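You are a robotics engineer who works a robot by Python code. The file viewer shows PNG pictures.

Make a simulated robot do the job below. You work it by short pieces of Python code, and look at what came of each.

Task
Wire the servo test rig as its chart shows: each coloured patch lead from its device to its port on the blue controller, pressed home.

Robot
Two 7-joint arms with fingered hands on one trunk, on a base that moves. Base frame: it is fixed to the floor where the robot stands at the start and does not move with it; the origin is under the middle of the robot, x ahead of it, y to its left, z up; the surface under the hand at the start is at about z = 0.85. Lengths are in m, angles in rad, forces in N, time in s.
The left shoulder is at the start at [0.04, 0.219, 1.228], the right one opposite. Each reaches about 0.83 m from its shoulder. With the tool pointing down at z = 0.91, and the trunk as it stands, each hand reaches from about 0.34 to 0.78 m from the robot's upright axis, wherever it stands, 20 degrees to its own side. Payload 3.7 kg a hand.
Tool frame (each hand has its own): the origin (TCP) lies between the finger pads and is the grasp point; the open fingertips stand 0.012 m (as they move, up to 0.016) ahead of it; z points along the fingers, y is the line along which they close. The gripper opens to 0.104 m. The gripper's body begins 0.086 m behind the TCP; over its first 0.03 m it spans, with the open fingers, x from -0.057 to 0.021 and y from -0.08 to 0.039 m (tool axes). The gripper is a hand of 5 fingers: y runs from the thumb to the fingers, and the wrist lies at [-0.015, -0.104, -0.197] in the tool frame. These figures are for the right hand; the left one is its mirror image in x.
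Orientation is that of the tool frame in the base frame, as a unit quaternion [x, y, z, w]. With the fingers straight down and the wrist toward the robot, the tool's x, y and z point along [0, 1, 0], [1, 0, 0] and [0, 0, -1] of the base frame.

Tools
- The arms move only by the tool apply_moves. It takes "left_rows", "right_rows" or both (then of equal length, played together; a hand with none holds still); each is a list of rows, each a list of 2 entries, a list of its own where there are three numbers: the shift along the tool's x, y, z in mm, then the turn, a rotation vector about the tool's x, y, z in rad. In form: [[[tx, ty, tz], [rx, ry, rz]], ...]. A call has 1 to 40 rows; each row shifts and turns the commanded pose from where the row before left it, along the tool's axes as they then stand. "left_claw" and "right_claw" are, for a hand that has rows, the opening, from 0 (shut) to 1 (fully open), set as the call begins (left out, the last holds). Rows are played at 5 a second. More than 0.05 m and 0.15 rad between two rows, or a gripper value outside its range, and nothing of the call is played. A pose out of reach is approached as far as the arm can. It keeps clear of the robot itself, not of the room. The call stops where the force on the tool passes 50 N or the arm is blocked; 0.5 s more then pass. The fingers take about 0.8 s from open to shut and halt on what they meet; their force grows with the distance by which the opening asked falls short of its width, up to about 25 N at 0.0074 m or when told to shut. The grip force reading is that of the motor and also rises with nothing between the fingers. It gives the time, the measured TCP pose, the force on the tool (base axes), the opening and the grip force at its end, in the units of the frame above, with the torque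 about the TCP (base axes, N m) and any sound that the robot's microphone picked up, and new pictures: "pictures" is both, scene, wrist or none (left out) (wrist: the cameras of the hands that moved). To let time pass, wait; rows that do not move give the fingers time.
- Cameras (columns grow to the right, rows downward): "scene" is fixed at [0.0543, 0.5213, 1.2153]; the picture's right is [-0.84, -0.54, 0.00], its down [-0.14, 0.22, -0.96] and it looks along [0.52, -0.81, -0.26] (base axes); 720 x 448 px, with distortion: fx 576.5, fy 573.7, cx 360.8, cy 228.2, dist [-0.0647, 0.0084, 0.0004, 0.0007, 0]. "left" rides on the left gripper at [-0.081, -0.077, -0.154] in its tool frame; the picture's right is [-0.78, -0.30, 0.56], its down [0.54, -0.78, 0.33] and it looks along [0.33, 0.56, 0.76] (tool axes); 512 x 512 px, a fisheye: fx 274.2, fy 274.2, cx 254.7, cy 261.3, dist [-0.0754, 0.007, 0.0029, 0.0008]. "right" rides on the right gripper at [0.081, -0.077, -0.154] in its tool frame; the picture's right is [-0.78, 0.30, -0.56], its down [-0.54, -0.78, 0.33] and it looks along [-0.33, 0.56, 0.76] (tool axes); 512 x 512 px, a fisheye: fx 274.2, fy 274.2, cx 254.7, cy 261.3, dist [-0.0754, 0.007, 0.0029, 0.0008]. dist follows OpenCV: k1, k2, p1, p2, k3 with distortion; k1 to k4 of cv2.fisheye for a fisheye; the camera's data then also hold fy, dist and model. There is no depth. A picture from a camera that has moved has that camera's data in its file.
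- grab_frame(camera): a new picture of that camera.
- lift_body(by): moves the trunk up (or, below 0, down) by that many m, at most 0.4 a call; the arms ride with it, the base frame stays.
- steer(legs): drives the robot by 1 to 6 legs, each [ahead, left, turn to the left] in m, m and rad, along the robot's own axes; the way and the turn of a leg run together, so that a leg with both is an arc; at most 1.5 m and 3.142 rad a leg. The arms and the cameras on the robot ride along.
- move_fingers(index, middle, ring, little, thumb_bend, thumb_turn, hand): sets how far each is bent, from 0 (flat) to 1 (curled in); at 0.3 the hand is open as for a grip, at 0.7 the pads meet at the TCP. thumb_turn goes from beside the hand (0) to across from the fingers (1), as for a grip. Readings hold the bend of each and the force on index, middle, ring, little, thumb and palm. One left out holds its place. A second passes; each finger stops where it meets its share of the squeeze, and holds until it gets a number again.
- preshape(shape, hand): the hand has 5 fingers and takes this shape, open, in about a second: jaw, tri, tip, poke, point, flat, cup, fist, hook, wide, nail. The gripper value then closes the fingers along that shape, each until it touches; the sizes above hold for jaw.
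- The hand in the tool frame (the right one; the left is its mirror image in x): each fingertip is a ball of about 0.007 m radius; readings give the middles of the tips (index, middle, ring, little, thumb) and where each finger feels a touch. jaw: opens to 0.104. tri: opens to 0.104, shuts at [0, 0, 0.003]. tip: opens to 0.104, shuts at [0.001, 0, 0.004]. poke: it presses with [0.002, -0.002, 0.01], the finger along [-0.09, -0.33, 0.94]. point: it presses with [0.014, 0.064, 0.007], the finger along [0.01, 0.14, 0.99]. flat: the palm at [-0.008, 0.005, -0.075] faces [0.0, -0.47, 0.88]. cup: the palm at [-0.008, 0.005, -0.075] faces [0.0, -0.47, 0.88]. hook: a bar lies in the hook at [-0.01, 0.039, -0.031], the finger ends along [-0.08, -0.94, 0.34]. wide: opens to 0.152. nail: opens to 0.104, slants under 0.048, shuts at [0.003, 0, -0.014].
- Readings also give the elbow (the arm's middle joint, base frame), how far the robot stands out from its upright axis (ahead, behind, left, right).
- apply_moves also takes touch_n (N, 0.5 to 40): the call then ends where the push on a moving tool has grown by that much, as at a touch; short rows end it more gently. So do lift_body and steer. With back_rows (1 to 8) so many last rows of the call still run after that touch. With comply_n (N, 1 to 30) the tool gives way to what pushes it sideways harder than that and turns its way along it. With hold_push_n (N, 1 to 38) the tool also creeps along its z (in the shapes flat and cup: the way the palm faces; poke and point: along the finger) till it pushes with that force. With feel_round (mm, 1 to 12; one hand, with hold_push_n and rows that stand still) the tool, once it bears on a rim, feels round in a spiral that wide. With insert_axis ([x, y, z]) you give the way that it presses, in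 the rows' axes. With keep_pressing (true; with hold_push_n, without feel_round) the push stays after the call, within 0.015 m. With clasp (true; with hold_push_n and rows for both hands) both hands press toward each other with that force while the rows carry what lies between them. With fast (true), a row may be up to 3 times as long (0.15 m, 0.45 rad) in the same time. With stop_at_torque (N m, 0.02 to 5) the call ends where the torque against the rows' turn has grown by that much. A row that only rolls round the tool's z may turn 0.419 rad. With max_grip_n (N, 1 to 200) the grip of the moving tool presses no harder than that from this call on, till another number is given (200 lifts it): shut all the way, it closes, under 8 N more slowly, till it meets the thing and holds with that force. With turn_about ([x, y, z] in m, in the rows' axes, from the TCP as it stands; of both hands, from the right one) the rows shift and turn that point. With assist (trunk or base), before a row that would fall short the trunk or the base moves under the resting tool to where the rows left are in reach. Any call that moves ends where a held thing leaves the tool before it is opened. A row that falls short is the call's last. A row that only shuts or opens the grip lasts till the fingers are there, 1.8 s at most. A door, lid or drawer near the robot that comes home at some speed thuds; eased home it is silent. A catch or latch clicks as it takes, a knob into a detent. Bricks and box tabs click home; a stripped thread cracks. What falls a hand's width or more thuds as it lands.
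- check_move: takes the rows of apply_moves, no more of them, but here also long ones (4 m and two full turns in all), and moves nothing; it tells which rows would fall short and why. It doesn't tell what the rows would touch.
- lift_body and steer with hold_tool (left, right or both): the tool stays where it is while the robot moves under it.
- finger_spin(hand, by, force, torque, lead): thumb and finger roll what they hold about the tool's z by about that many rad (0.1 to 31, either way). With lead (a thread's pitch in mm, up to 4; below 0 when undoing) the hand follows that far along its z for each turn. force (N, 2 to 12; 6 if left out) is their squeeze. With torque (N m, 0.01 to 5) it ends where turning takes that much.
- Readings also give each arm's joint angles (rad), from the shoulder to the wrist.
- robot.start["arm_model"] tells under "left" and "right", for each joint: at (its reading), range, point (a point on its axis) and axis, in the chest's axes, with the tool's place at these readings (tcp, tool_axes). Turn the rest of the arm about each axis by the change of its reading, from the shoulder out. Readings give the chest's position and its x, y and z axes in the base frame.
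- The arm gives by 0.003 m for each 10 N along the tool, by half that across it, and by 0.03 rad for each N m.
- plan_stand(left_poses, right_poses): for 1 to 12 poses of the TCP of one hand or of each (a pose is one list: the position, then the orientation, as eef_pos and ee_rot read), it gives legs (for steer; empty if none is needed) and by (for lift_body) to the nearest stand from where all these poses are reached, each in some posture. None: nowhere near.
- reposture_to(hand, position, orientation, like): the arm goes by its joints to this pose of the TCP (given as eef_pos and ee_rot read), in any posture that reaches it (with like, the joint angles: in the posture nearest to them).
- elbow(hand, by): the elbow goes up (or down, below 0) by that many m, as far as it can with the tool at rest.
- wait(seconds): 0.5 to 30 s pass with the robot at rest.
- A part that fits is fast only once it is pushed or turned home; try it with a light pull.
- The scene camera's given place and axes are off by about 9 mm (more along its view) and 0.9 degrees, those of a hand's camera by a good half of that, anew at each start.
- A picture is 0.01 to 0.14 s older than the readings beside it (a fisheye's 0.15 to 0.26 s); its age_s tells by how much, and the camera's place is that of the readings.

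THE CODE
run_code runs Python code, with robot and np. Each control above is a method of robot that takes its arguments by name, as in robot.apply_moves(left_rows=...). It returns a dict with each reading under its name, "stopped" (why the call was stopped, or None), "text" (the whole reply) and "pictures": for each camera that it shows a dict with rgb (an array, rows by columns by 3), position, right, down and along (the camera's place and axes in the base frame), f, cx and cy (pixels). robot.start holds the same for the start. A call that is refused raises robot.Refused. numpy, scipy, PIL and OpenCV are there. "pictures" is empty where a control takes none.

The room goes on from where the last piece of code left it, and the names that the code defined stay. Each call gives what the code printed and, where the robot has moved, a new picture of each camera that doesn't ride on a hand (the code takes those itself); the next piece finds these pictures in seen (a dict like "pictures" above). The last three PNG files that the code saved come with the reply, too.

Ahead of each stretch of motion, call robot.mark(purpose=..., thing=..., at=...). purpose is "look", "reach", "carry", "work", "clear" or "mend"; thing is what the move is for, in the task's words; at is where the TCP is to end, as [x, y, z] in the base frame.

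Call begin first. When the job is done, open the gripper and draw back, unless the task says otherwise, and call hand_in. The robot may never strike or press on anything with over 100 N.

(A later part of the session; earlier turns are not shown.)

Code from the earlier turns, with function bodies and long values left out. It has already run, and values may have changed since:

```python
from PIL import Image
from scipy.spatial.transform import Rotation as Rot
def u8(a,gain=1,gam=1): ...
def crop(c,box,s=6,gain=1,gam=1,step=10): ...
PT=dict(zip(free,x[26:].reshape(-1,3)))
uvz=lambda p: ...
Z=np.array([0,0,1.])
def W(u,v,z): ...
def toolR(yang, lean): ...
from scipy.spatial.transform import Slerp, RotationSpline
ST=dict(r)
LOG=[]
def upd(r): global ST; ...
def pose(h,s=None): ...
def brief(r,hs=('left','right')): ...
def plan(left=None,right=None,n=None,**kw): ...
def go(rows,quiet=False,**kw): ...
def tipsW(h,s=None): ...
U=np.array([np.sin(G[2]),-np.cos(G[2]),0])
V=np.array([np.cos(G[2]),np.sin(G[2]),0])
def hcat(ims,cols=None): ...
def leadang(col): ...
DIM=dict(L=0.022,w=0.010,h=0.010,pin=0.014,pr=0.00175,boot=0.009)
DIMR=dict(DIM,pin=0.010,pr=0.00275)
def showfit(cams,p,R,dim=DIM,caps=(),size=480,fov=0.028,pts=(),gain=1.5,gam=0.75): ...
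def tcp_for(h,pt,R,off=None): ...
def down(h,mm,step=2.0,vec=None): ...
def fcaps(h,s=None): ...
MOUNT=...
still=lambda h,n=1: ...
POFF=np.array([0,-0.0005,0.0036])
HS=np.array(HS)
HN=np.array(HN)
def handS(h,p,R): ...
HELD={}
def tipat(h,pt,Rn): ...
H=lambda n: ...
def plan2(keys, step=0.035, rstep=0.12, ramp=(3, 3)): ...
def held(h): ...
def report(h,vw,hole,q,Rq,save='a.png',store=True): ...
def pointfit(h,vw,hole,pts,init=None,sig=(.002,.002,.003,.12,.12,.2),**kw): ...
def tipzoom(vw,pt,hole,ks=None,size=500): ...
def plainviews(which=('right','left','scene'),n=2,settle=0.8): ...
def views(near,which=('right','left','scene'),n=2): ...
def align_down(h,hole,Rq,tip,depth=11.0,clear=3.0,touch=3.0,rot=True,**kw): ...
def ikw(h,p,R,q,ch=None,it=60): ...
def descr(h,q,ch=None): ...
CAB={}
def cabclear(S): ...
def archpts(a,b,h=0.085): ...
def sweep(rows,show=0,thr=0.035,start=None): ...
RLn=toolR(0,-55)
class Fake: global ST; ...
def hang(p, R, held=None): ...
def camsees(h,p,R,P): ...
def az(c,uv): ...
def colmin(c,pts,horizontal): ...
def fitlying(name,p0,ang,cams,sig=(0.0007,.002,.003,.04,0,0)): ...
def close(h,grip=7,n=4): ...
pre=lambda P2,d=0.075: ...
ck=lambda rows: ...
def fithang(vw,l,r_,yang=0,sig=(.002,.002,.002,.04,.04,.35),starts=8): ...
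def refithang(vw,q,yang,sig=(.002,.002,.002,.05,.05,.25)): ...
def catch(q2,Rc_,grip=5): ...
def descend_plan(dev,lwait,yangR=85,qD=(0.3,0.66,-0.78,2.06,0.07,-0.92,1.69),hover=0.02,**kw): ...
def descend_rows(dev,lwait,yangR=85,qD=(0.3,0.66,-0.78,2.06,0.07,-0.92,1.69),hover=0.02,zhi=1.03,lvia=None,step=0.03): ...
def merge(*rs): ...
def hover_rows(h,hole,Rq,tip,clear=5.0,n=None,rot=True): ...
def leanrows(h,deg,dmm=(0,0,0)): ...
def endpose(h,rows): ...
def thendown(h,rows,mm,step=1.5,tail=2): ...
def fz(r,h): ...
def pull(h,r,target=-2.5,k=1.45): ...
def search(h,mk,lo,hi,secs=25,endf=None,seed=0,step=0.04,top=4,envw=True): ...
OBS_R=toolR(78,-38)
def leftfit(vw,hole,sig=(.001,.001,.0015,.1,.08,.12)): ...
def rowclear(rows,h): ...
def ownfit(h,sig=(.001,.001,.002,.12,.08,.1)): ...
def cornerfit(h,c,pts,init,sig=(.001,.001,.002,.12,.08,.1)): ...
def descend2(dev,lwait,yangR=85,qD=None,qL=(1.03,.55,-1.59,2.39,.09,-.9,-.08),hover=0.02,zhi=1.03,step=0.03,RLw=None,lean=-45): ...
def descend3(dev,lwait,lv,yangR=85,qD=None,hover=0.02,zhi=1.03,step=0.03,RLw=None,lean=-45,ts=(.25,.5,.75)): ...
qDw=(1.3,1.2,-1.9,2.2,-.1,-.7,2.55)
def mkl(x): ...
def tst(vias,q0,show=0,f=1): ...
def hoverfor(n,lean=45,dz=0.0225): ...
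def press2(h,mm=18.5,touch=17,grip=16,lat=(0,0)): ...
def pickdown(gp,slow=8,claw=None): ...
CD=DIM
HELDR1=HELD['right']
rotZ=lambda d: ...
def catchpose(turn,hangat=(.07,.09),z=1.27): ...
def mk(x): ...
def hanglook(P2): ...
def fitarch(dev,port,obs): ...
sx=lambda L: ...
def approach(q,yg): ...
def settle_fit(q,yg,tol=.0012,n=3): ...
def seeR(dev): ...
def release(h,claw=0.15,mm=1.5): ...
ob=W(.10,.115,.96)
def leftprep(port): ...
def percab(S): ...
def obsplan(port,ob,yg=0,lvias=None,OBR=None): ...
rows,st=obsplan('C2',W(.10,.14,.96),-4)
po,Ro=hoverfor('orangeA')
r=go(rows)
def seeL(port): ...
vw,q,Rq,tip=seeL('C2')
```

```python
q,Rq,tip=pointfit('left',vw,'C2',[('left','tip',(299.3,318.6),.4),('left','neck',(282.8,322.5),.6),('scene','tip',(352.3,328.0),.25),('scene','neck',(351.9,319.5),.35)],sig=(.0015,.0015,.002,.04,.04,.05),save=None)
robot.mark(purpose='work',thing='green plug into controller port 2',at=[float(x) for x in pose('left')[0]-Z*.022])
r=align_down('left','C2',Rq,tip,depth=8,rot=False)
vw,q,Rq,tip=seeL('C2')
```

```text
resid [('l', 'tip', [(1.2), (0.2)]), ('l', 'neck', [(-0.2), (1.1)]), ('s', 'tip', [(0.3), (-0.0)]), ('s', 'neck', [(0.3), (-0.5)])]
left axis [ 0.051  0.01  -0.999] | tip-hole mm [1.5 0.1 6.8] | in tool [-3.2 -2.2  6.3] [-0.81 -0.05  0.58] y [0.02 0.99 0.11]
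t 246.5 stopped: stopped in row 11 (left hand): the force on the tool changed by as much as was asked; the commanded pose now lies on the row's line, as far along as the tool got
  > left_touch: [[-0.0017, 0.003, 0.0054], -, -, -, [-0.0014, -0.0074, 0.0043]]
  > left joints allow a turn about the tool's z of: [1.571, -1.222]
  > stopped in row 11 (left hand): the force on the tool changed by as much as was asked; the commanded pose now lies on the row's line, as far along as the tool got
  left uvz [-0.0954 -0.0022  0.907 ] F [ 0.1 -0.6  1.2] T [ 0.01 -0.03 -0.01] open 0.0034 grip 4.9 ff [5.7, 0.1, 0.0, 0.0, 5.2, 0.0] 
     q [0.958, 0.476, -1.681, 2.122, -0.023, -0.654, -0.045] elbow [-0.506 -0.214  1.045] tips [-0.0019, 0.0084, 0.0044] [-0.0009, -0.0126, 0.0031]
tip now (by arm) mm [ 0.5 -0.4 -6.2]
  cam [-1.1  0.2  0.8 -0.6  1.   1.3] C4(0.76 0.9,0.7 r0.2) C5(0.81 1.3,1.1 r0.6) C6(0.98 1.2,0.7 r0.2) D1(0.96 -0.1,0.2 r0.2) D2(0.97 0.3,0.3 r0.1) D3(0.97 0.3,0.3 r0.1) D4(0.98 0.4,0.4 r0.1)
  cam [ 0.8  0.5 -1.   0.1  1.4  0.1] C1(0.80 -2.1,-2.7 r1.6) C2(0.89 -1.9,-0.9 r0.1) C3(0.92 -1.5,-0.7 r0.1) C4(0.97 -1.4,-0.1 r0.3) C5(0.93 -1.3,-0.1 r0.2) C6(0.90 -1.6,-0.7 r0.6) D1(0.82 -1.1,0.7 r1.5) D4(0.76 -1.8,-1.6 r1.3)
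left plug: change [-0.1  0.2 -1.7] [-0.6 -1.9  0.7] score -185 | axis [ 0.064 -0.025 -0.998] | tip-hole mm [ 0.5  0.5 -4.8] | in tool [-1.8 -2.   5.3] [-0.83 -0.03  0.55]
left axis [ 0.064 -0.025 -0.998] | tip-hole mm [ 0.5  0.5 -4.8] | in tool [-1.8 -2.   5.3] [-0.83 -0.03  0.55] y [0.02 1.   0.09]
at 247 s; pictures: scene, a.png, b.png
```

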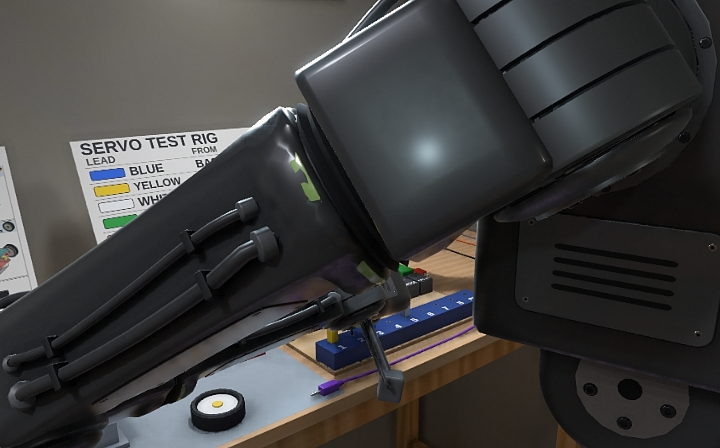

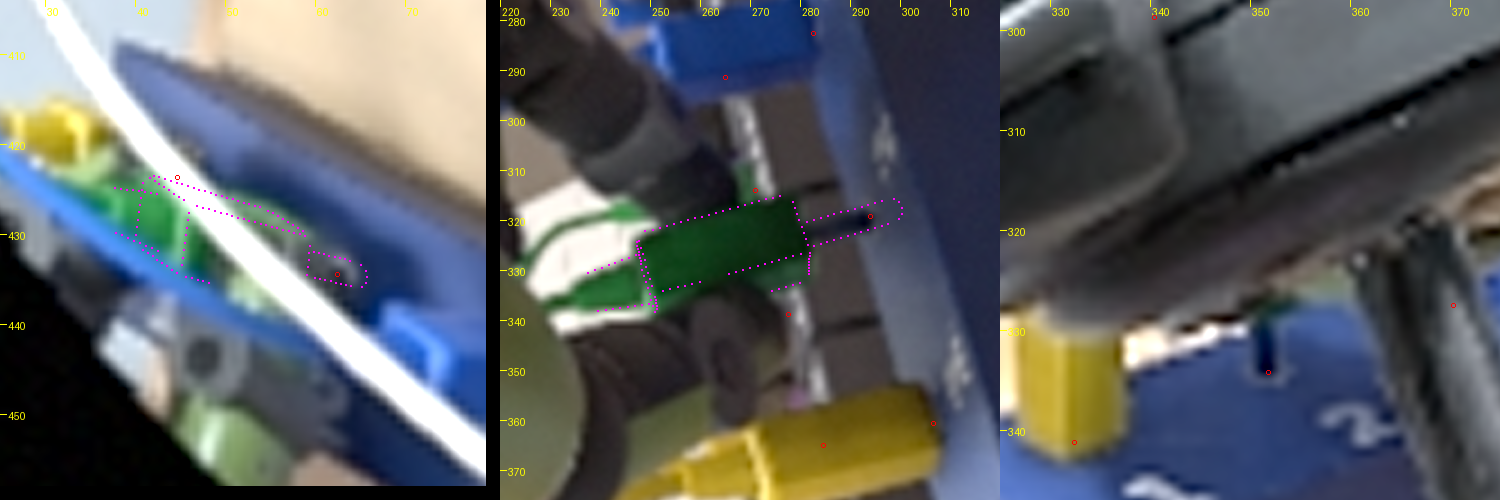

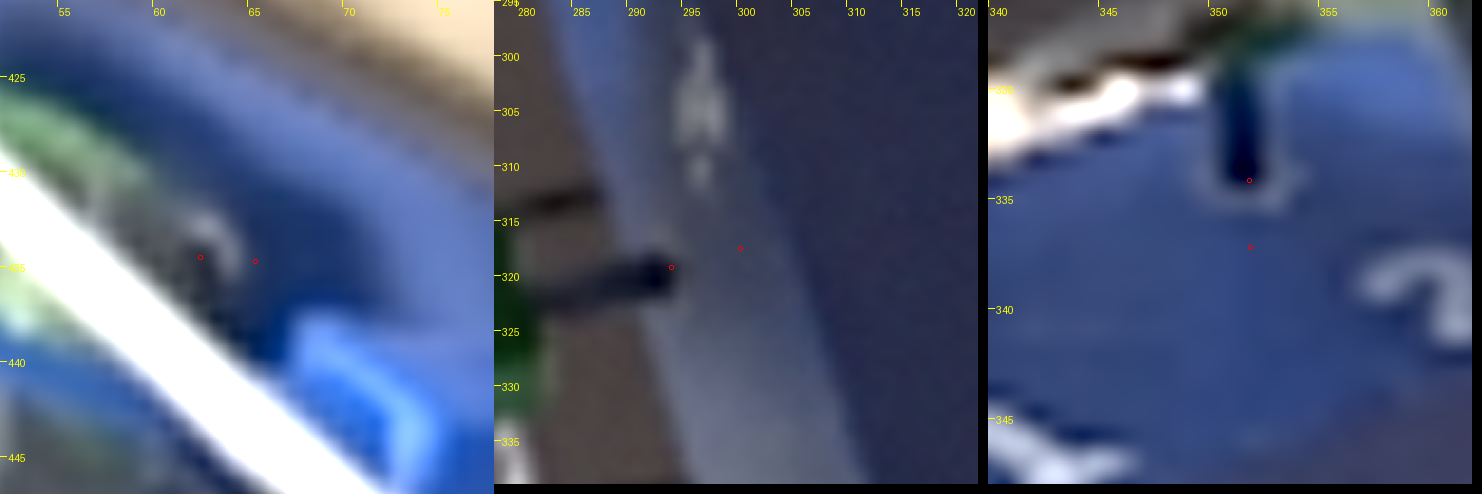

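```python
r=press2('left',18.5,17,16,(.8,0))
if 'snap' in r['text']: r=pull('left',r,k=1.3)
```

```text
t 249.9 stopped: None
  > left_mean force: [0.15, 2.29, 13.6]
  > left_touch: [[-0.001, 0.0031, 0.004], -, -, -, [0.0001, -0.0068, 0.0031]]
  > right_mean force: [0.06, -0.55, -0.57]
  > left joints allow a turn about the tool's z of: [1.571, -1.222]
  > heard: snap
  left uvz [-0.0918 -0.0037  0.8943] F [-3.  -0.6 13.5] T [0.05 0.02 0.04] open 0.0039 grip 15.9 ff [14.8, 0.0, 0.1, 0.1, 18.1, 0.0] 
     q [0.913, 0.469, -1.677, 2.089, -0.072, -0.63, -0.049] elbow [-0.504 -0.221  1.029] tips [-0.0025, 0.007, 0.0039] [0.0002, -0.0128, 0.0035]
went [  3.2  -1.9 -12.3]
  from 13.6 N up 11.0: force [0.03, 0.62, -2.8] rose 4.3 []
at 251 s; pictures: scene
```

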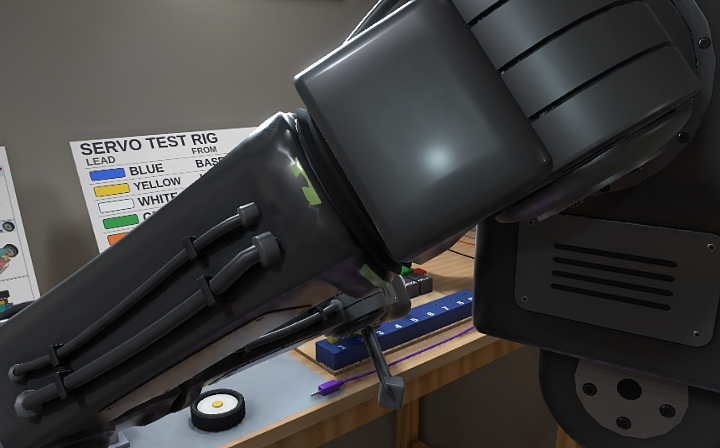

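```python
robot.mark(purpose='clear',thing='green plug in controller port 2',at=[float(x) for x in W(.05,-.01,1.04)])
r=release('left',0.12,2.5); brief(r,['left'])
CAB['green']=archpts('D4','C2')
p,R=pose('left')
vl=[(p-V*0.009+Z*0.005,R),(p-V*0.04+Z*0.018,R),(W(-.03,-.055,.97),RLn),(W(.045,-.005,1.04),RLn)]
vr=[(W(.27,.11,.99),toolR(45,0)),(po+Z*.035,Ro),(po,Ro)]
rows=plan(left=vl,right=vr,step=0.03)
st=sweep(rows,show=4); c_=ck(rows); print(c_); print(rowclear(rows,'left')[:14])
```

```text
t 252.6 stopped: None
  > left_touch: [-, -, -, -, [0.0, -0.0279, -0.0048]]
  > left joints allow a turn about the tool's z of: [1.571, -1.222]
  left uvz [-0.0937 -0.0026  0.8971] F [ 1.8 -0.8  1.2] T [0.02 0.02 0.02] open 0.0108 grip 0.2 ff [0.0, 0.0, 0.0, 0.0, 1.0, 0.0] 
     q [0.93, 0.471, -1.679, 2.1, -0.044, -0.641, -0.051] elbow [-0.505 -0.218  1.034] tips [-0.0014, 0.011, 0.0052] [-0.0031, -0.0164, 0.003]
   0 True sep 0.257 [ 0.93  0.47 -1.68  2.1  -0.04 -0.65 -0.05] [ 0.97  1.62 -1.36  2.15  0.69 -0.51  1.79]
   4 True sep 0.340 [ 0.91  0.49 -1.69  2.27 -0.07 -0.8  -0.06] [ 1.03  1.71 -1.25  2.23  0.84 -1.    1.7 ]
   8 True sep 0.367 [ 0.95  0.24 -1.67  2.29  0.02 -1.15 -0.08] [ 1.05  1.61 -1.15  2.12  0.9  -1.58  1.65]
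   12 True sep 0.383 [ 1.01  0.02 -1.6   2.22  0.13 -1.34 -0.1 ] [ 1.05  1.45 -1.15  1.77  0.94 -1.96  1.55]
   16 True sep 0.412 [ 1.08 -0.1  -1.5   2.08  0.25 -1.31 -0.14] [ 1.43  1.24 -1.86  1.16  1.14 -1.95  1.48]
   19 True sep 0.417 [ 1.11 -0.14 -1.47  2.01  0.29 -1.29 -0.17] [ 1.32  1.16 -1.88  1.04  1.19 -1.85  1.5 ]
  rows 20 near: [(-0.001, 'l:lead', 'green', 'thumb', 0), (0.009, 'l:ctrl', 'thumb', 0), (0.016, 'l:trunk', 11), (0.021, 'r:table', 'index', 19)]
  end left [ 1.11 -0.14 -1.47  2.01  0.29 -1.29 -0.17] elbow [-0.34 -0.12  1.08] min margin 0.22
  end right [ 1.32  1.16 -1.88  1.04  1.19 -1.85  1.5 ] elbow [ 0.33 -0.07  1.17] min margin 0.03
  sep [0.26 0.32 0.36 0.37 0.38 0.4  0.42]
every row is in reach
[(-0.001, 'gr', 'thu'), (0.003, 'gr', 'thu'), (0.012, 'gr', 'thu'), (0.025, 'gr', 'thu'), (0.034, 'gr', 'thu'), (0.038, 'gr', 'thu'), (0.043, 'bl', 'ind'), (0.045, 'bl', 'thu'), (0.049, 'bl', 'thu'), (0.053, 'wh', 'ind'), (0.055, 'wh', 'ind'), (0.058, 'wh', 'ind'), (0.06, 'wh', 'thu'), (0.064, 'wh', 'thu')]
at 253 s; pictures: scene
```

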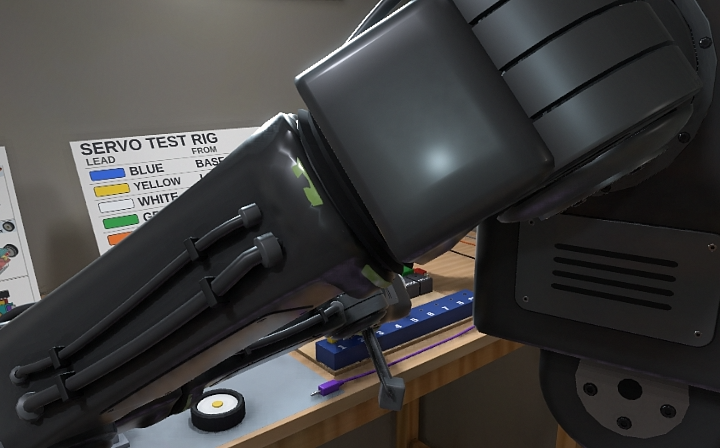

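```python
robot.mark(purpose='reach',thing='orange lead',at=[float(x) for x in po])
r=go(rows,right_claw=0.22)
def seepick(col,end):
    vw=plainviews(); n=col+end
    qw,Rw,aw=fitlying(col,PT[n],leadang(col)+(180 if end=='A' else 0),[vw['right']])
    hcat(showfit([vw['right'],vw['left'],vw['scene']],qw,Rw,DIMR if col=='red' else DIM,size=500,fov=0.03,gain=1.1,pts=tipsW('right')[[0,4]])).save('a.png')
    hcat([Image.fromarray(u8(vw[k]['rgb'])) for k in('right','left')]).save('b.png')
    crop(vw['scene'],(250,215,480,365),6,gain=1.3,step=20).save('c.png')
    return vw,qw,Rw,aw
vw,qw,Rw,aw=seepick('orange','A')
```

```text
t 257.1 stopped: None
  > left joints allow a turn about the tool's z of: [1.222, -0.873]
  > right joints allow a turn about the tool's z of: [0.524, -2.269]
  left uvz [ 0.0442 -0.005   1.0395] F [ 0.4 -0.2  0.4] T [0.02 0.03 0.01] open 0.0137 grip 0.0 ff [0.1, 0.0, 0.0, 0.0, 0.0, 0.1] 
     q [1.232, -0.127, -1.538, 2.035, 0.316, -1.265, -0.028] elbow [-0.345 -0.103  1.107] tips [-0.0004, 0.0126, 0.004] [-0.0004, -0.0145, 0.0032]
  right uvz [0.4262 0.0605 0.8786] F [ 0.1 -0.7  0.1] T [ 0.03 -0.01 -0.01] open 0.0252 grip 0.0 ff [0.0, 0.0, 0.0, 0.1, 0.1, 0.1] 
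     q [1.232, 1.183, -1.728, 1.066, 1.124, -1.897, 1.496] elbow [ 0.342 -0.075  1.165] tips [0.0012, 0.0178, 0.0039] [0.0003, -0.019, 0.0018]
orange moved [ 0.1  1.  -0.7] [0.4235 0.0567 0.8553] ang -90.9 score -89 pinch [0.4263 0.0578 0.8753]
at 257 s; pictures: scene, a.png, b.png, c.png
```

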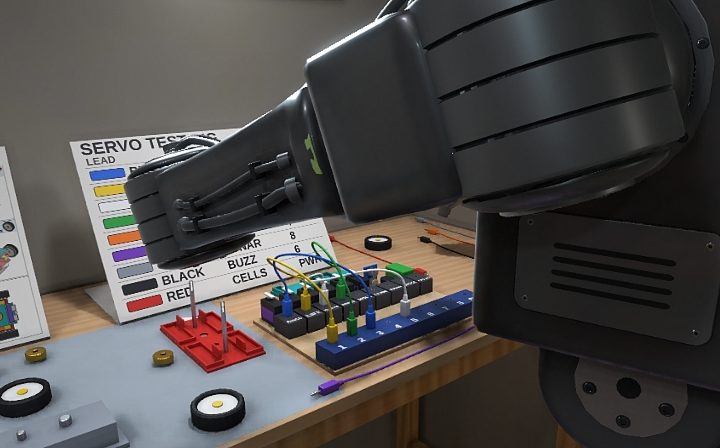

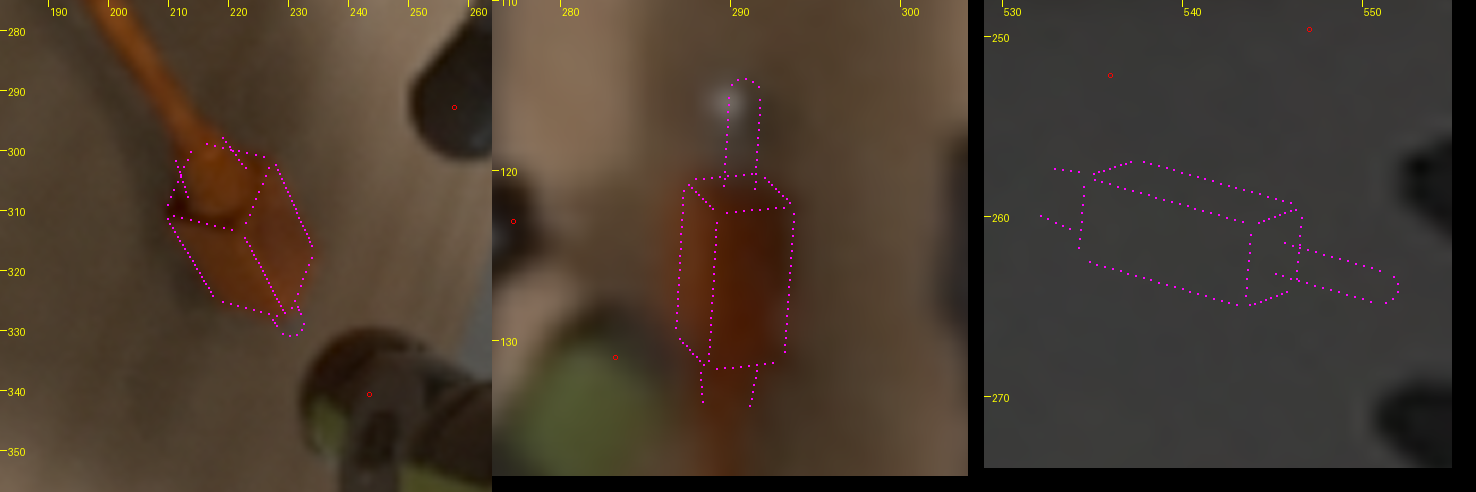

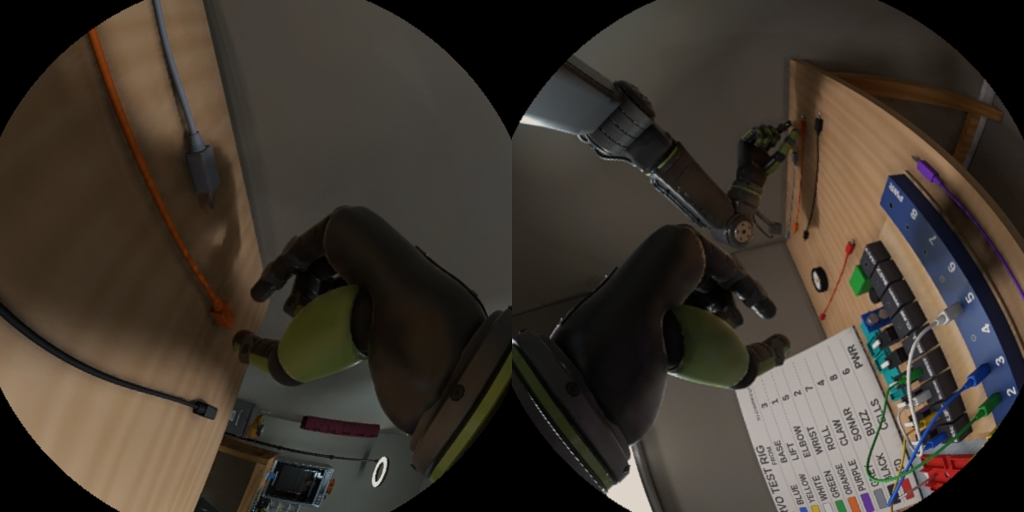

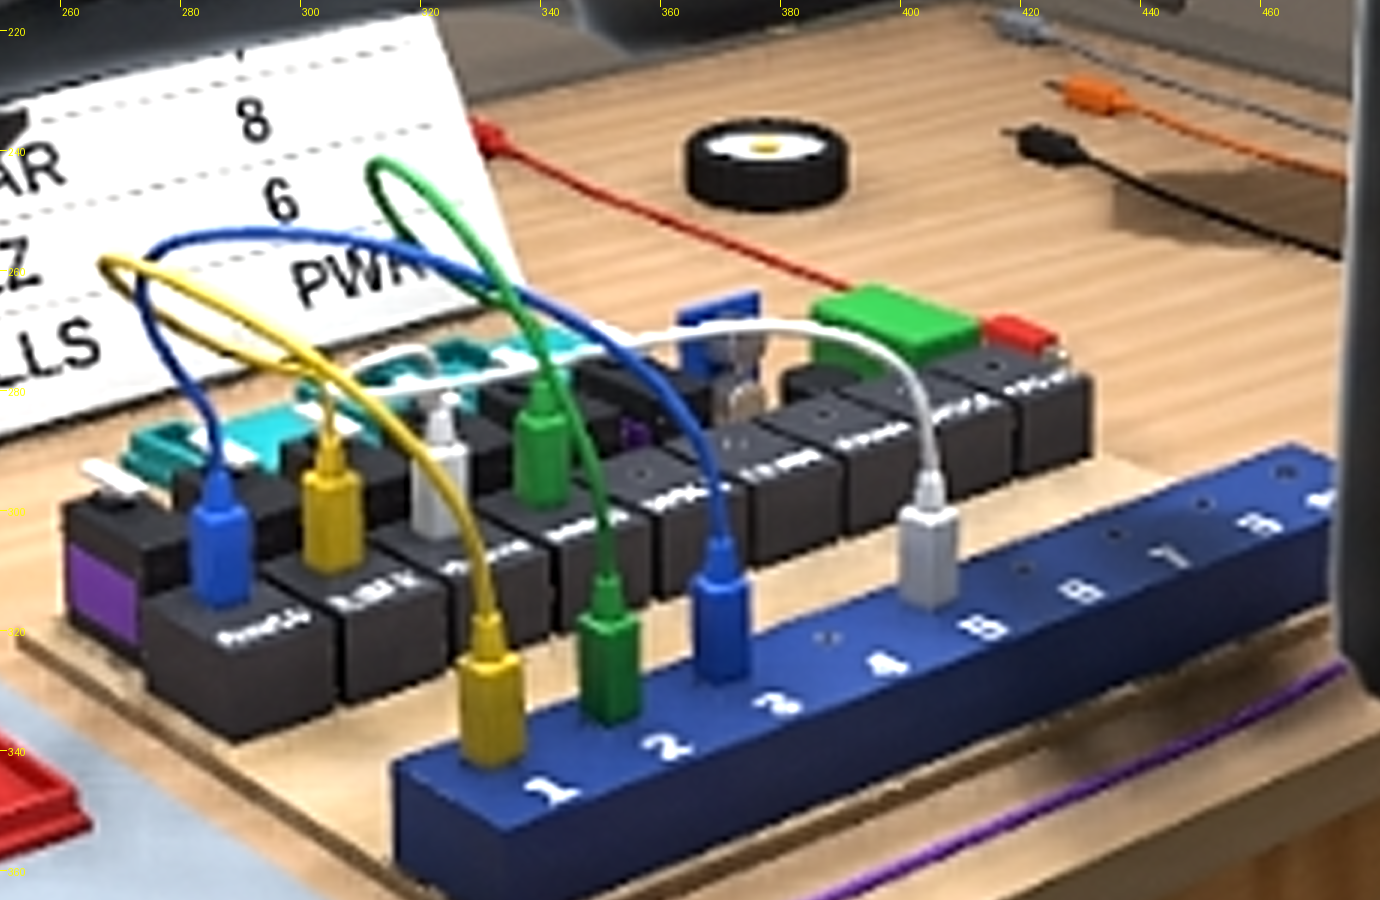

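```python
S=handS('right',pose('right')[0]-Z*.019,pose('right')[1]); print('grey plug clearance',(np.linalg.norm(S[:,:3]-PT['greyA'],axis=1)-S[:,3]).min()-.008)
gp=uvz(qw)+np.array([0,.002,0])
r=pickdown(gp); r=close('right',20,5)
vw=plainviews(('right',)); p,R=pose('right'); vw['right']['caps']=fcaps('right')
HELD['right']=HELDR1; hcat(showfit([vw['right']],*held('right'),DIM,size=500,fov=0.03,gain=1.5,pts=tipsW('right')[[0,4]])).save('a.png')
pc,Rcc,P2=catchpose(38,(.07,.095)); P2=P2+(-.004*U-.007*V-.009*Z)
def mk(x): return [(p+Z*.035+V*.005,R),(W(x[7],x[0],1.03),toolR(x[1],x[2])),(W(x[3],x[4],1.20),toolR(x[5],x[6])),(pc,Rcc)]
x=search('right',mk,[.09,0,15,.30,.12,50,-10,.39],[.18,50,55,.37,.22,110,40,.43],secs=30,step=.03)
pl0,Rl0=pose('left'); pe=pre(P2)
vl=[(pl0+(pe-pl0)*t,RLn) for t in(.02,.2,.6,1)]
rows=plan2(dict(right=mk(x),left=vl),step=.03,ramp=(3,6)); st=sweep(rows,show=4); print(ck(rows))
st2={h:list(v) for h,v in st.items()}
pl_=tcp_for('left',P2,RLn,POFF); st2['left']=[pl_,RLn,ikw('left',pl_,RLn,st['left'][2])[0]]
with Fake(st2):
    lw=W(-.055,-.035,.95); lv=[(W(.055,.06,1.04),RLn),(W(.025,.025,1.045),RLn),(W(-.015,-.01,1.04),RLn)]
    rows2=descend3('D5',lw,lv,yangR=78,qD=qDw,hover=.012); sweep(rows2,show=4)
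```

```text
grey plug clearance 0.038774641141084164
stopped in row 11 (right hand): the force on the tool changed by as much as was asked; the commanded pose now lies on the row's line, as far along as the tool got ['right_touch: [[0.0005, 0.0061, 0.0023], -, -, -, [0.0006, -0.0047, 0.0011]]'] tips [array([0.435 , 0.06  , 0.8579]), array([0.4112, 0.0606, 0.8583])]
right open 0.0126 ff [15.9, 0.1, 0.0, 0.1, 16.2, 0.0] tips [0.0015, 0.0108, 0.0033] [-0.0004, -0.0093, 0.0019] F [-0.58, 0.03, 1.61] ['right_touch: [[0.0021, 0.0065, 0.0021], -, -, -, [-0.0002, -0.0045, 0.0021]]']
  sc -3.19 [ 0.176 39.917 15.     0.357  0.149 84.847  8.86   0.43 ] margin 0.05 rows 28 dq 0.14 [ 1.88  1.56 -1.31  1.88  2.11 -0.94 -0.23]
  sc -3.20 [ 0.178 43.325 15.397  0.35   0.149 84.256  3.117  0.43 ] margin 0.05 rows 28 dq 0.13 [ 1.89  1.56 -1.31  1.88  2.11 -0.94 -0.23]
  sc -3.21 [ 0.174 41.988 15.     0.355  0.153 85.618  8.585  0.425] margin 0.05 rows 28 dq 0.14 [ 1.88  1.56 -1.3   1.88  2.11 -0.94 -0.23]
  sc -3.21 [ 0.173 35.25  15.     0.352  0.149 74.528  4.88   0.43 ] margin 0.05 rows 28 dq 0.11 [ 1.89  1.56 -1.32  1.88  2.11 -0.94 -0.23]
   0 True sep 0.421 [ 1.2   1.16 -1.72  1.04  1.13 -1.87  1.5 ] [ 1.23 -0.12 -1.54  2.03  0.32 -1.26 -0.03]
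   4 True sep 0.407 [ 1.41  1.26 -1.68  1.2   1.   -1.93  1.39] [ 1.23 -0.12 -1.53  2.02  0.33 -1.25 -0.04]
   8 True sep 0.423 [ 1.55  1.41 -1.6   1.41  0.88 -1.67  1.2 ] [ 1.23 -0.12 -1.54  2.02  0.33 -1.24 -0.04]
   12 True sep 0.416 [ 1.7   1.61 -1.46  1.63  0.96 -1.51  0.8 ] [ 1.23 -0.12 -1.54  2.01  0.33 -1.23 -0.04]
   16 True sep 0.388 [ 1.87  1.59 -1.27  1.67  1.19 -1.66  0.34] [ 1.23 -0.11 -1.54  2.    0.33 -1.21 -0.05]
   20 True sep 0.347 [ 1.94  1.59 -1.2   1.71  1.52 -1.55  0.11] [ 1.23 -0.1  -1.54  1.99  0.33 -1.2  -0.05]
   24 True sep 0.299 [ 1.94  1.61 -1.23  1.81  1.87 -1.23 -0.03] [ 1.23 -0.1  -1.54  1.98  0.33 -1.19 -0.06]
   28 True sep 0.276 [ 1.89  1.58 -1.3   1.87  2.07 -0.97 -0.2 ] [ 1.23 -0.1  -1.54  1.97  0.33 -1.18 -0.06]
   30 True sep 0.273 [ 1.88  1.56 -1.31  1.88  2.11 -0.94 -0.23] [ 1.23 -0.1  -1.54  1.97  0.33 -1.18 -0.06]
  rows 31 near: [(0.009, 'r:table', 'index', 0)]
  end right [ 1.88  1.56 -1.31  1.88  2.11 -0.94 -0.23] elbow [ 0.4  -0.17  1.22] min margin 0.05
  end left [ 1.23 -0.1  -1.54  1.97  0.33 -1.18 -0.06] elbow [-0.35 -0.11  1.11] min margin 0.28
  sep [0.42 0.41 0.41 0.43 0.42 0.4  0.37 0.33 0.3  0.28 0.27]
every row is in reach
   0 True sep 0.246 [ 1.88  1.56 -1.31  1.89  2.08 -0.93 -0.2 ] [ 1.26 -0.18 -1.52  1.67  0.41 -0.97 -0.16]
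   4 True sep 0.185 [ 1.79  1.56 -1.4   1.98  1.77 -0.86  0.27] [ 1.28 -0.15 -1.51  1.77  0.41 -1.05 -0.13]
   8 True sep 0.167 [ 1.65  1.57 -1.54  2.14  1.25 -0.75  1.05] [ 1.27 -0.04 -1.5   2.02  0.39 -1.17 -0.08]
   12 True sep 0.171 [ 1.5   1.58 -1.69  2.34  0.65 -0.63  1.97] [ 1.2   0.16 -1.56  2.32  0.26 -1.25 -0.01]
   16 True sep 0.163 [ 1.25  1.42 -1.86  2.26 -0.11 -0.59  2.64] [ 1.1   0.24 -1.66  2.32  0.09 -1.16 -0.  ]
   18 True sep 0.167 [ 1.19  1.38 -1.87  2.22 -0.23 -0.59  2.73] [ 1.08  0.25 -1.67  2.31  0.06 -1.15 -0.  ]
  rows 19 near: [(0.022, 'r:sonar', 'little', 18), (0.025, 'r:lead', 'green', 'thumb', 17), (0.026, 'r:servo', 'index', 18), (0.029, 'r:horn', 'index', 18), (0.031, 'r:dev', 'index', 18)]
  end right [ 1.19  1.38 -1.87  2.22 -0.23 -0.59  2.73] elbow [ 0.38 -0.12  1.18] min margin 0.15
  end left [ 1.08  0.25 -1.67  2.31  0.06 -1.15 -0.  ] elbow [-0.45 -0.16  1.06] min margin 0.16
  sep [0.25 0.2  0.16 0.17 0.17 0.16 0.17]
at 262 s; pictures: scene, a.png
```

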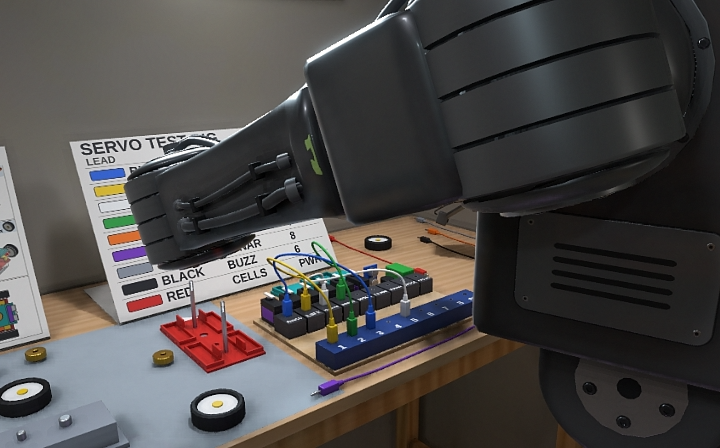

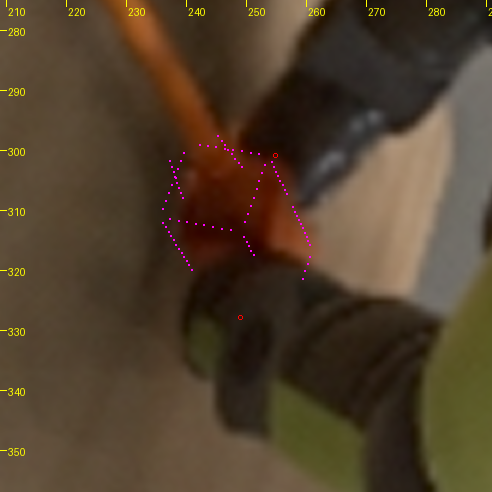

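```python
for l in LOG[-3:]: print(l['text'][:1800]); print('-----')
```

```text
time: 257.1
left_eef_pos: [0.4126, -0.1763, 1.0395]
left_ee_rot: [0.877, -0.126, 0.459, 0.066]
left_contact_force: [-0.3, -0.3, 0.4]
left_torque: [0.02, -0.03, 0.01]
left_opening: 0.0137
left_gripper_force: 0.0
left_shape: tip
left_bend: [0.65, 0.93, 0.95, 0.97, 0.65, 1.0]
left_finger forces: [0.1, 0.0, 0.0, 0.0, 0.0, 0.1]
left_fingertips: [[-0.0004, 0.0126, 0.004], [0.0087, -0.0041, -0.0471], [0.0252, -0.0073, -0.0568], [0.0359, -0.0086, -0.0621], [-0.0004, -0.0145, 0.0032]]
left_joint angles: [1.232, -0.127, -1.538, 2.035, 0.316, -1.265, -0.028]
left_elbow: [0.4297, 0.2246, 1.1074]
right_eef_pos: [0.3663, -0.5611, 0.8786]
right_ee_rot: [0.914, -0.134, -0.379, -0.055]
right_contact_force: [-0.7, 0.1, 0.1]
right_torque: [-0.02, -0.03, -0.01]
right_opening: 0.0252
right_gripper_force: 0.0
right_shape: tip
right_bend: [0.61, 0.93, 0.95, 0.96, 0.6, 1.0]
right_finger forces: [0.0, 0.0, 0.0, 0.1, 0.1, 0.1]
right_fingertips: [[0.0012, 0.0178, 0.0039], [-0.0092, -0.0047, -0.0473], [-0.0245, -0.0067, -0.055], [-0.0371, -0.0083, -0.0619], [0.0003, -0.019, 0.0018]]
right_joint angles: [1.232, 1.183, -1.728, 1.066, 1.124, -1.897, 1.496]
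right_elbow: [0.2605, -0.4421, 1.1651]
left joints allow a turn about the tool's z of: [1.222, -0.873]
right joints allow a turn about the tool's z of: [0.524, -2.269]
trunk travel left (down, up): [-0.449, 0.022]
robot x, y, heading: [0.0935, 0.0661, 0.005]
stands out: [0.483, 0.307, 0.276, 0.685]
chest position: [0.0949, 0.0613, 1.211]
chest axes: [[1.0, -0.0015, -0.002], [0.0015, 1.0, 0.0031], [0.002, -0.0031, 1.0]]
-----
time: 259.8
left_eef_pos: [0.4124, -0.1765, 1.0393]
left_ee_rot: [0.877, -0.127, 0.459, 0.067]
left_contact_force: [0.9, -0.7, 0.8]
left_torque: [0.0, 0.01, 0.02]
left_opening: 0.0137
left_gripper_force: 0.0
left_shape: tip
left_bend: [0.65, 0.93, 0.95, 0.97, 0.65, 1.0]
left_finger forces: [0.1, 0.0, 0.0, 0.0, 0.0, 0.0]
left_fingertips: [[-0.0004, 0.0126, 0.004], [0.0087, -0.0041, -0.0471], [0.0252, -0.0073, -0.0568], [0.0359, -0.0086, -0.0621], [-0.0004, -0.0145, 0.0032]]
left_joint angles: [1.232, -0.127, -1.538, 2.033, 0.314, -1.265, -0.028]
left_elbow: [0.428, 0.2264, 1.1057]
right_eef_pos: [0.3676, -0.5579, 0.8599]
right_ee_rot: [0.914, -0.134, -0.379, -0.055]
right_contact_force: [-0.3, 0.3, 0.0]
right_torque: [0.0, 0.01, -0.01]
right_opening: 0.0222
right_gripper_force: 8.6
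right_shape: tip
right_bend: [0.68, 0.95, 0.97, 0.98, 0.63, 1.0]
right_finger forces: [1.9, 0.0, 0.0, 0.0, 1.9, 0.1]
right_fingertips: [[0.0008, 0.0123, 0.002], [-0.0097, -0.0036, -0.05], [-0.0254, -0.0065, -0.0575], [-0.0355, -0.0076, -0.0642], [0.0009, -0.0115, 0.0013]]
right_touch: [[0.0005, 0.0061, 0.0023], -, -, -, [0.0006, -0.0047, 0.0011]]
right_joint angles: [1.19, 1.15, -1.723, 1.028, 1.134, -1.864, 1.51]
right_elbow: [0.2691, -0.4354, 1.1548]
right joints allow a turn about the tool's z of: [0.524, -2.269]
trunk travel left (down, up): [-0.449, 0.023]
robot x, y, heading: [0.0935, 0.0661, 0.005]
stands out: [0.485, 0.307, 0.276, 0.682]
chest position: [0.0947, 0.0612, 1.211]
chest axes: [[1.0, -0.0016, -0.0019], [0.0016, 1.0, 0.0032], [0.0019, -0.0032, 1.0]]
stopped in row 11 (right hand): the force on the tool changed by as much as was asked; the commanded pose now lies on the row's line, as far along as the tool got
-----
time: 261.8
left_eef_pos: [0.4124, -0.1761, 1.0395]
left_ee_rot: [0.877, -0.127, 0.459, 0.067]
left_contact_force: [-0.2, -0.1, 0.4]
left_mean force: [0.17, 0.06, -0.34]
left_torque: [0.0, 0.01, 0.0]
left_opening: 0.0137
left_gripper_force: 0.1
left_shape: tip
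left_bend: [0.65, 0.93, 0.95, 0.97, 0.65, 1.0]
left_finger forces: [0.1, 0.0, 0.1, 0.1, 0.1, 0.0]
left_fingertips: [[-0.0004, 0.0126, 0.004], [0.0087, -0.0041, -0.0471], [0.0252, -0.0073, -0.0568], [0.0359, -0.0086, -0.0621], [-0.0004, -0.0145, 0.0032]]
left_joint angles: [1.232, -0.127, -1.538, 2.033, 0.314, -1.265, -0.028]
left_elbow: [0.428, 0.2264, 1.1057]
right_eef_pos: [0.3678, -0.5577, 0.86]
right_ee_rot: [0.914, -0.133, -0.379, -0.056]
right_contact_force: [-1.0, 0.5, 1.0]
right_mean force: [-0.58, 0.03, 1.61]
right_torque: [0.02, -0.01, 0.0]
right_opening: 0.0126
right_gripper_force: 20.4
right_shape: tip
right_bend: [0.68, 1.0, 1.0, 1.0, 0.67, 1.0]
right_finger forces: [15.9, 0.1, 0.0, 0.1, 16.2, 0.0]
right_fingertips: [[0.0015, 0.0108, 0.0033], [-0.0077, -0.0034, -0.058], [-0.0255, -0.0063, -0.0649], [-0.0373, -0.006, -0.0689], [-0.0004, -0.0093, 0.0019]]
right_touch: [[0.0021, 0.0065, 0.0021], -, -, -, [-0.0002, -0.0045, 0.0021]]
right_joint angles: [1.19, 1.148, -1.723, 1.026, 1.134, -1.864, 1.508]
right_elbow: [0.2691, -0.4354, 1.1548]
right joints allow a turn about the tool's z of: [0.524, -2.269]
trunk travel left (down, up): [-0.449, 0.023]
robot x, y, heading: [0.0935, 0.0661, 0.005]
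stands out: [0.485, 0.308, 0.276, 0.682]
chest position: [0.0946, 0.0616, 1.211]
chest axes: [[1.0, -0.0015, -0.0018], [0.0015, 1.0, 0.0029], [0.0018, -0.0029, 1.0]]
-----
at 262 s; pictures: none, as the robot has not moved
```

```python
x[3]=.375
rows=plan2(dict(right=mk(x),left=vl),step=.03,ramp=(3,6)); st=sweep(rows); c_=ck(rows); print(c_); assert c_.startswith('every')
robot.mark(purpose='carry',thing='orange lead',at=[float(x) for x in pc])
r=go(rows,left_claw=0.3)
vw=hanglook(P2)
```

```text
rows 32 near: [(0.009, 'r:table', 'index', 0)]
  end right [ 1.89  1.56 -1.32  1.88  2.11 -0.94 -0.23] elbow [ 0.4  -0.17  1.22] min margin 0.05
  end left [ 1.23 -0.1  -1.54  1.97  0.33 -1.18 -0.06] elbow [-0.35 -0.11  1.11] min margin 0.28
  sep [0.42 0.41 0.41 0.42 0.42 0.41 0.39 0.35 0.31 0.28 0.27]
every row is in reach
t 268.6 stopped: None
  > right_touch: [[0.0012, 0.0075, 0.0023], -, -, -, [0.0001, -0.0039, 0.0021]]
  > left joints allow a turn about the tool's z of: [1.222, -1.047]
  > right joints allow a turn about the tool's z of: [3.316, -2.618]
  right uvz [0.0971 0.1384 1.2713] F [-0.   0.8 -0.3] T [ 0.02 -0.   -0.01] open 0.0122 grip 20.4 ff [15.7, 0.1, 0.0, 0.0, 15.9, 0.0] 
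     q [1.691, 1.566, -1.112, 1.88, 2.114, -0.937, -0.239] elbow [ 0.401 -0.174  1.222] tips [0.0008, 0.0098, 0.0027] [-0.0004, -0.0093, 0.0019]
  left uvz [0.0398 0.015  1.0324] F [-0.4  0.7  0.2] T [-0.02 -0.02  0.03] open 0.0309 grip 0.1 ff [0.0, 0.0, 0.0, 0.0, 0.0, 0.0] 
     q [1.23, -0.099, -1.534, 1.981, 0.328, -1.19, -0.058] elbow [-0.354 -0.107  1.107] tips [-0.0002, 0.0222, 0.0034] [-0.0004, -0.0229, 0.0028]
at 272 s; pictures: scene, a.png, b.png
```

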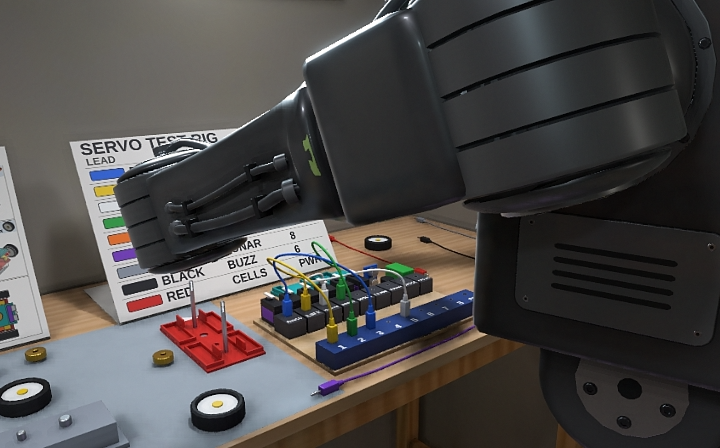

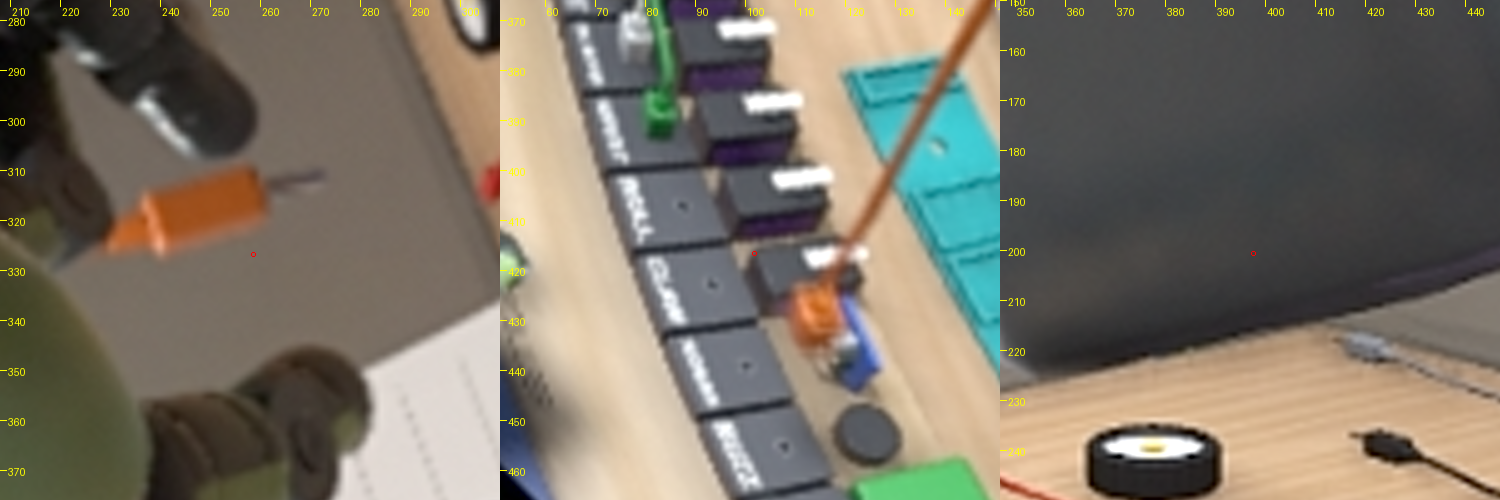

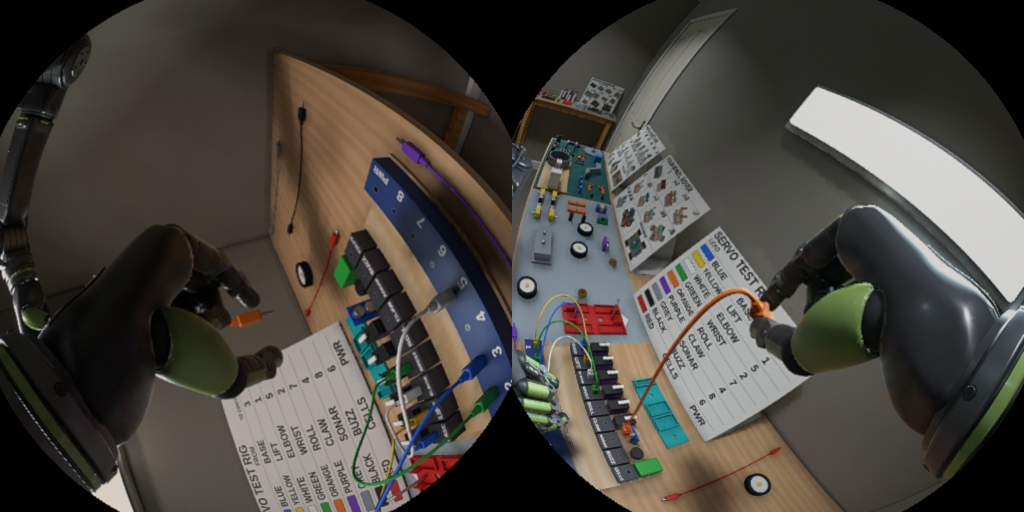

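```python
import cv2
def blob(c,px,col=None,rad=28,k=5):
    im=np.asarray(c['rgb'],float); x,y=int(px[0]),int(px[1]); sub=im[y-rad:y+rad,x-rad:x+rad]
    ch=sub/(sub.sum(2,keepdims=True)+1e-6); col=ch[rad-1:rad+2,rad-1:rad+2].mean((0,1)) if col is None else col
    m=(np.linalg.norm(ch-col,axis=2)<0.09).astype(np.uint8); m=cv2.morphologyEx(cv2.morphologyEx(m,cv2.MORPH_CLOSE,np.ones((2,2),np.uint8)),cv2.MORPH_OPEN,np.ones((k,k),np.uint8))
    n,lab,stt,cen=cv2.connectedComponentsWithStats(m)
    if n<2: return None,col
    i=1+np.argmax(stt[1:,4]); return cen[i]+[x-rad,y-rad],col
def hangmeasure(vw,lpx,rpx,yang=-10,wait=1.5):
    _,cl=blob(vw['left'],lpx,k=7); _,cr=blob(vw['right'],rpx)
    upd(robot.wait(seconds=wait)); vw=plainviews(('left','right'),settle=1.0)
    for k in vw: vw[k]['caps']=[]
    l,_=blob(vw['left'],lpx,cl,k=7); r_,_=blob(vw['right'],rpx,cr); print(l,r_)
    return fithang(vw,l,r_,yang=yang,sig=(.002,.002,.002,.03,.03,.3))
q,Rq,ya=hangmeasure(vw,(250,318),(114.5,429))
```

```text
[251.5628 322.5519] [112.5769 424.0256]
tri [0.0779 0.0981 1.0269] [array([ 0.1, -1.2]), array([ 0.1, -0.9])] fit [0.0772 0.0963 1.028 ] axis [ 0.01 -0.02 -1.  ] yang -12 score -212
at 274 s; pictures: scene, a.png
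```

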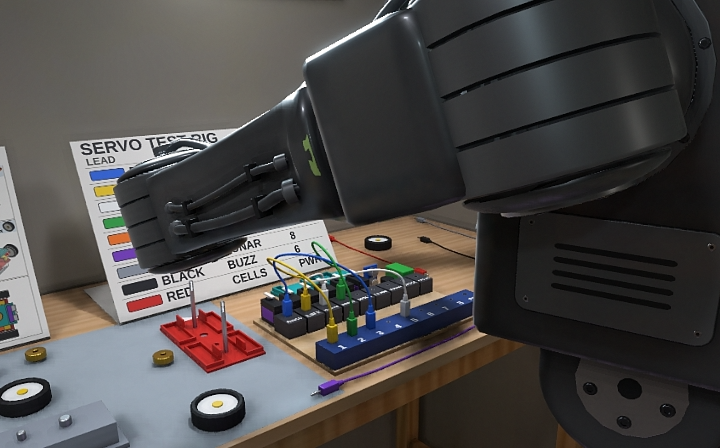

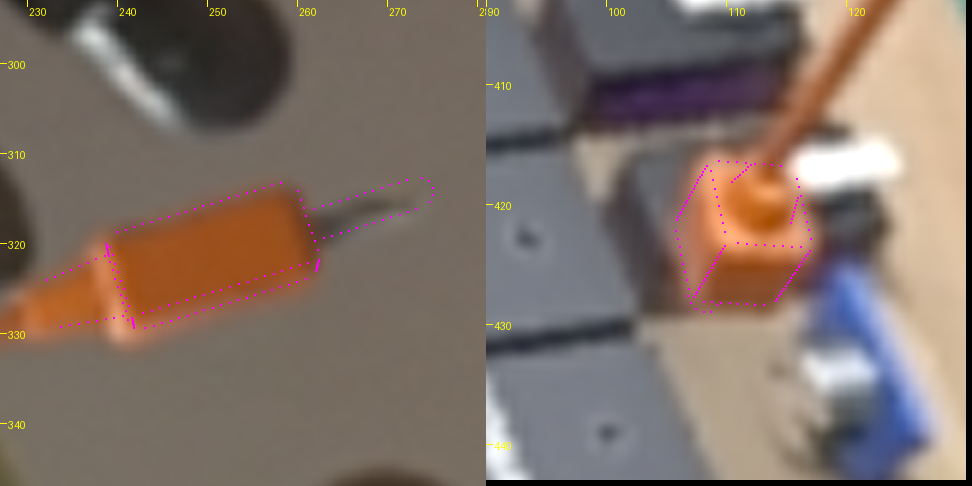

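```python
robot.mark(purpose='reach',thing='free plug of the orange lead',at=[float(x) for x in tcp_for('left',q,RLn,POFF)])
vw=approach(q,ya); q2,Rq2,ya2=refithang(vw,q,ya,sig=(.002,.002,.002,.03,.03,.15)); ok=np.linalg.norm((q2-q)[:2])<.003
if not ok: q2,ya2,ok=settle_fit(q2,ya2)
Image.open('a.png').save('b.png')
if ok:
    catch(q2+Z*.0005+V*.0005,toolR(ya2,-55)); brief(ST,['left'])
    c=plainviews(('right',))['right']; c['caps']=fcaps('right')
    hcat(showfit([c],*held('right'),DIM,size=700,fov=0.025,gain=1.2,pts=tipsW('right')[[0,4]])).save('c.png')
```

```text
every row is in reach
fit [0.0765 0.0968 1.0287] axis [ 0.01 -0.03 -1.  ] yang -13 score -232 pinch [0.0735 0.0782 1.031 ]
left open 0.0036 ff [5.2, 0.0, 0.1, 0.0, 5.3, 0.1] tips [-0.0012, 0.0097, 0.0049] [-0.0005, -0.0116, 0.0032] F [-0.09, 0.02, -0.05] ['left_touch: [[-0.0003, 0.0053, 0.005], -, -, -, [0.0003, -0.0061, 0.0037]]']
left holds [-3.  -1.2  6.1] [-0.83 -0.1   0.55] y [-0.04  0.99  0.11] score -156
t 278.7 stopped: None
  > left_mean force: [-0.09, 0.02, -0.05]
  > left_touch: [[-0.0003, 0.0053, 0.005], -, -, -, [0.0003, -0.0061, 0.0037]]
  > right_mean force: [-0.18, 0.06, -0.16]
  > right_touch: [[0.0009, 0.0071, 0.0022], -, -, -, [0.0012, -0.0039, 0.0015]]
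  > left joints allow a turn about the tool's z of: [1.047, -0.873]
  left uvz [0.0773 0.0945 1.0345] F [-0.1 -0.  -0.2] T [0.01 0.   0.01] open 0.0036 grip 4.9 ff [5.2, 0.0, 0.1, 0.0, 5.3, 0.1] 
     q [1.363, -0.127, -1.539, 1.597, 0.714, -0.691, -0.421] elbow [-0.346 -0.097  1.147] tips [-0.0012, 0.0097, 0.0049] [-0.0005, -0.0116, 0.0032]
at 279 s; pictures: scene, b.png, a.png, c.png
```

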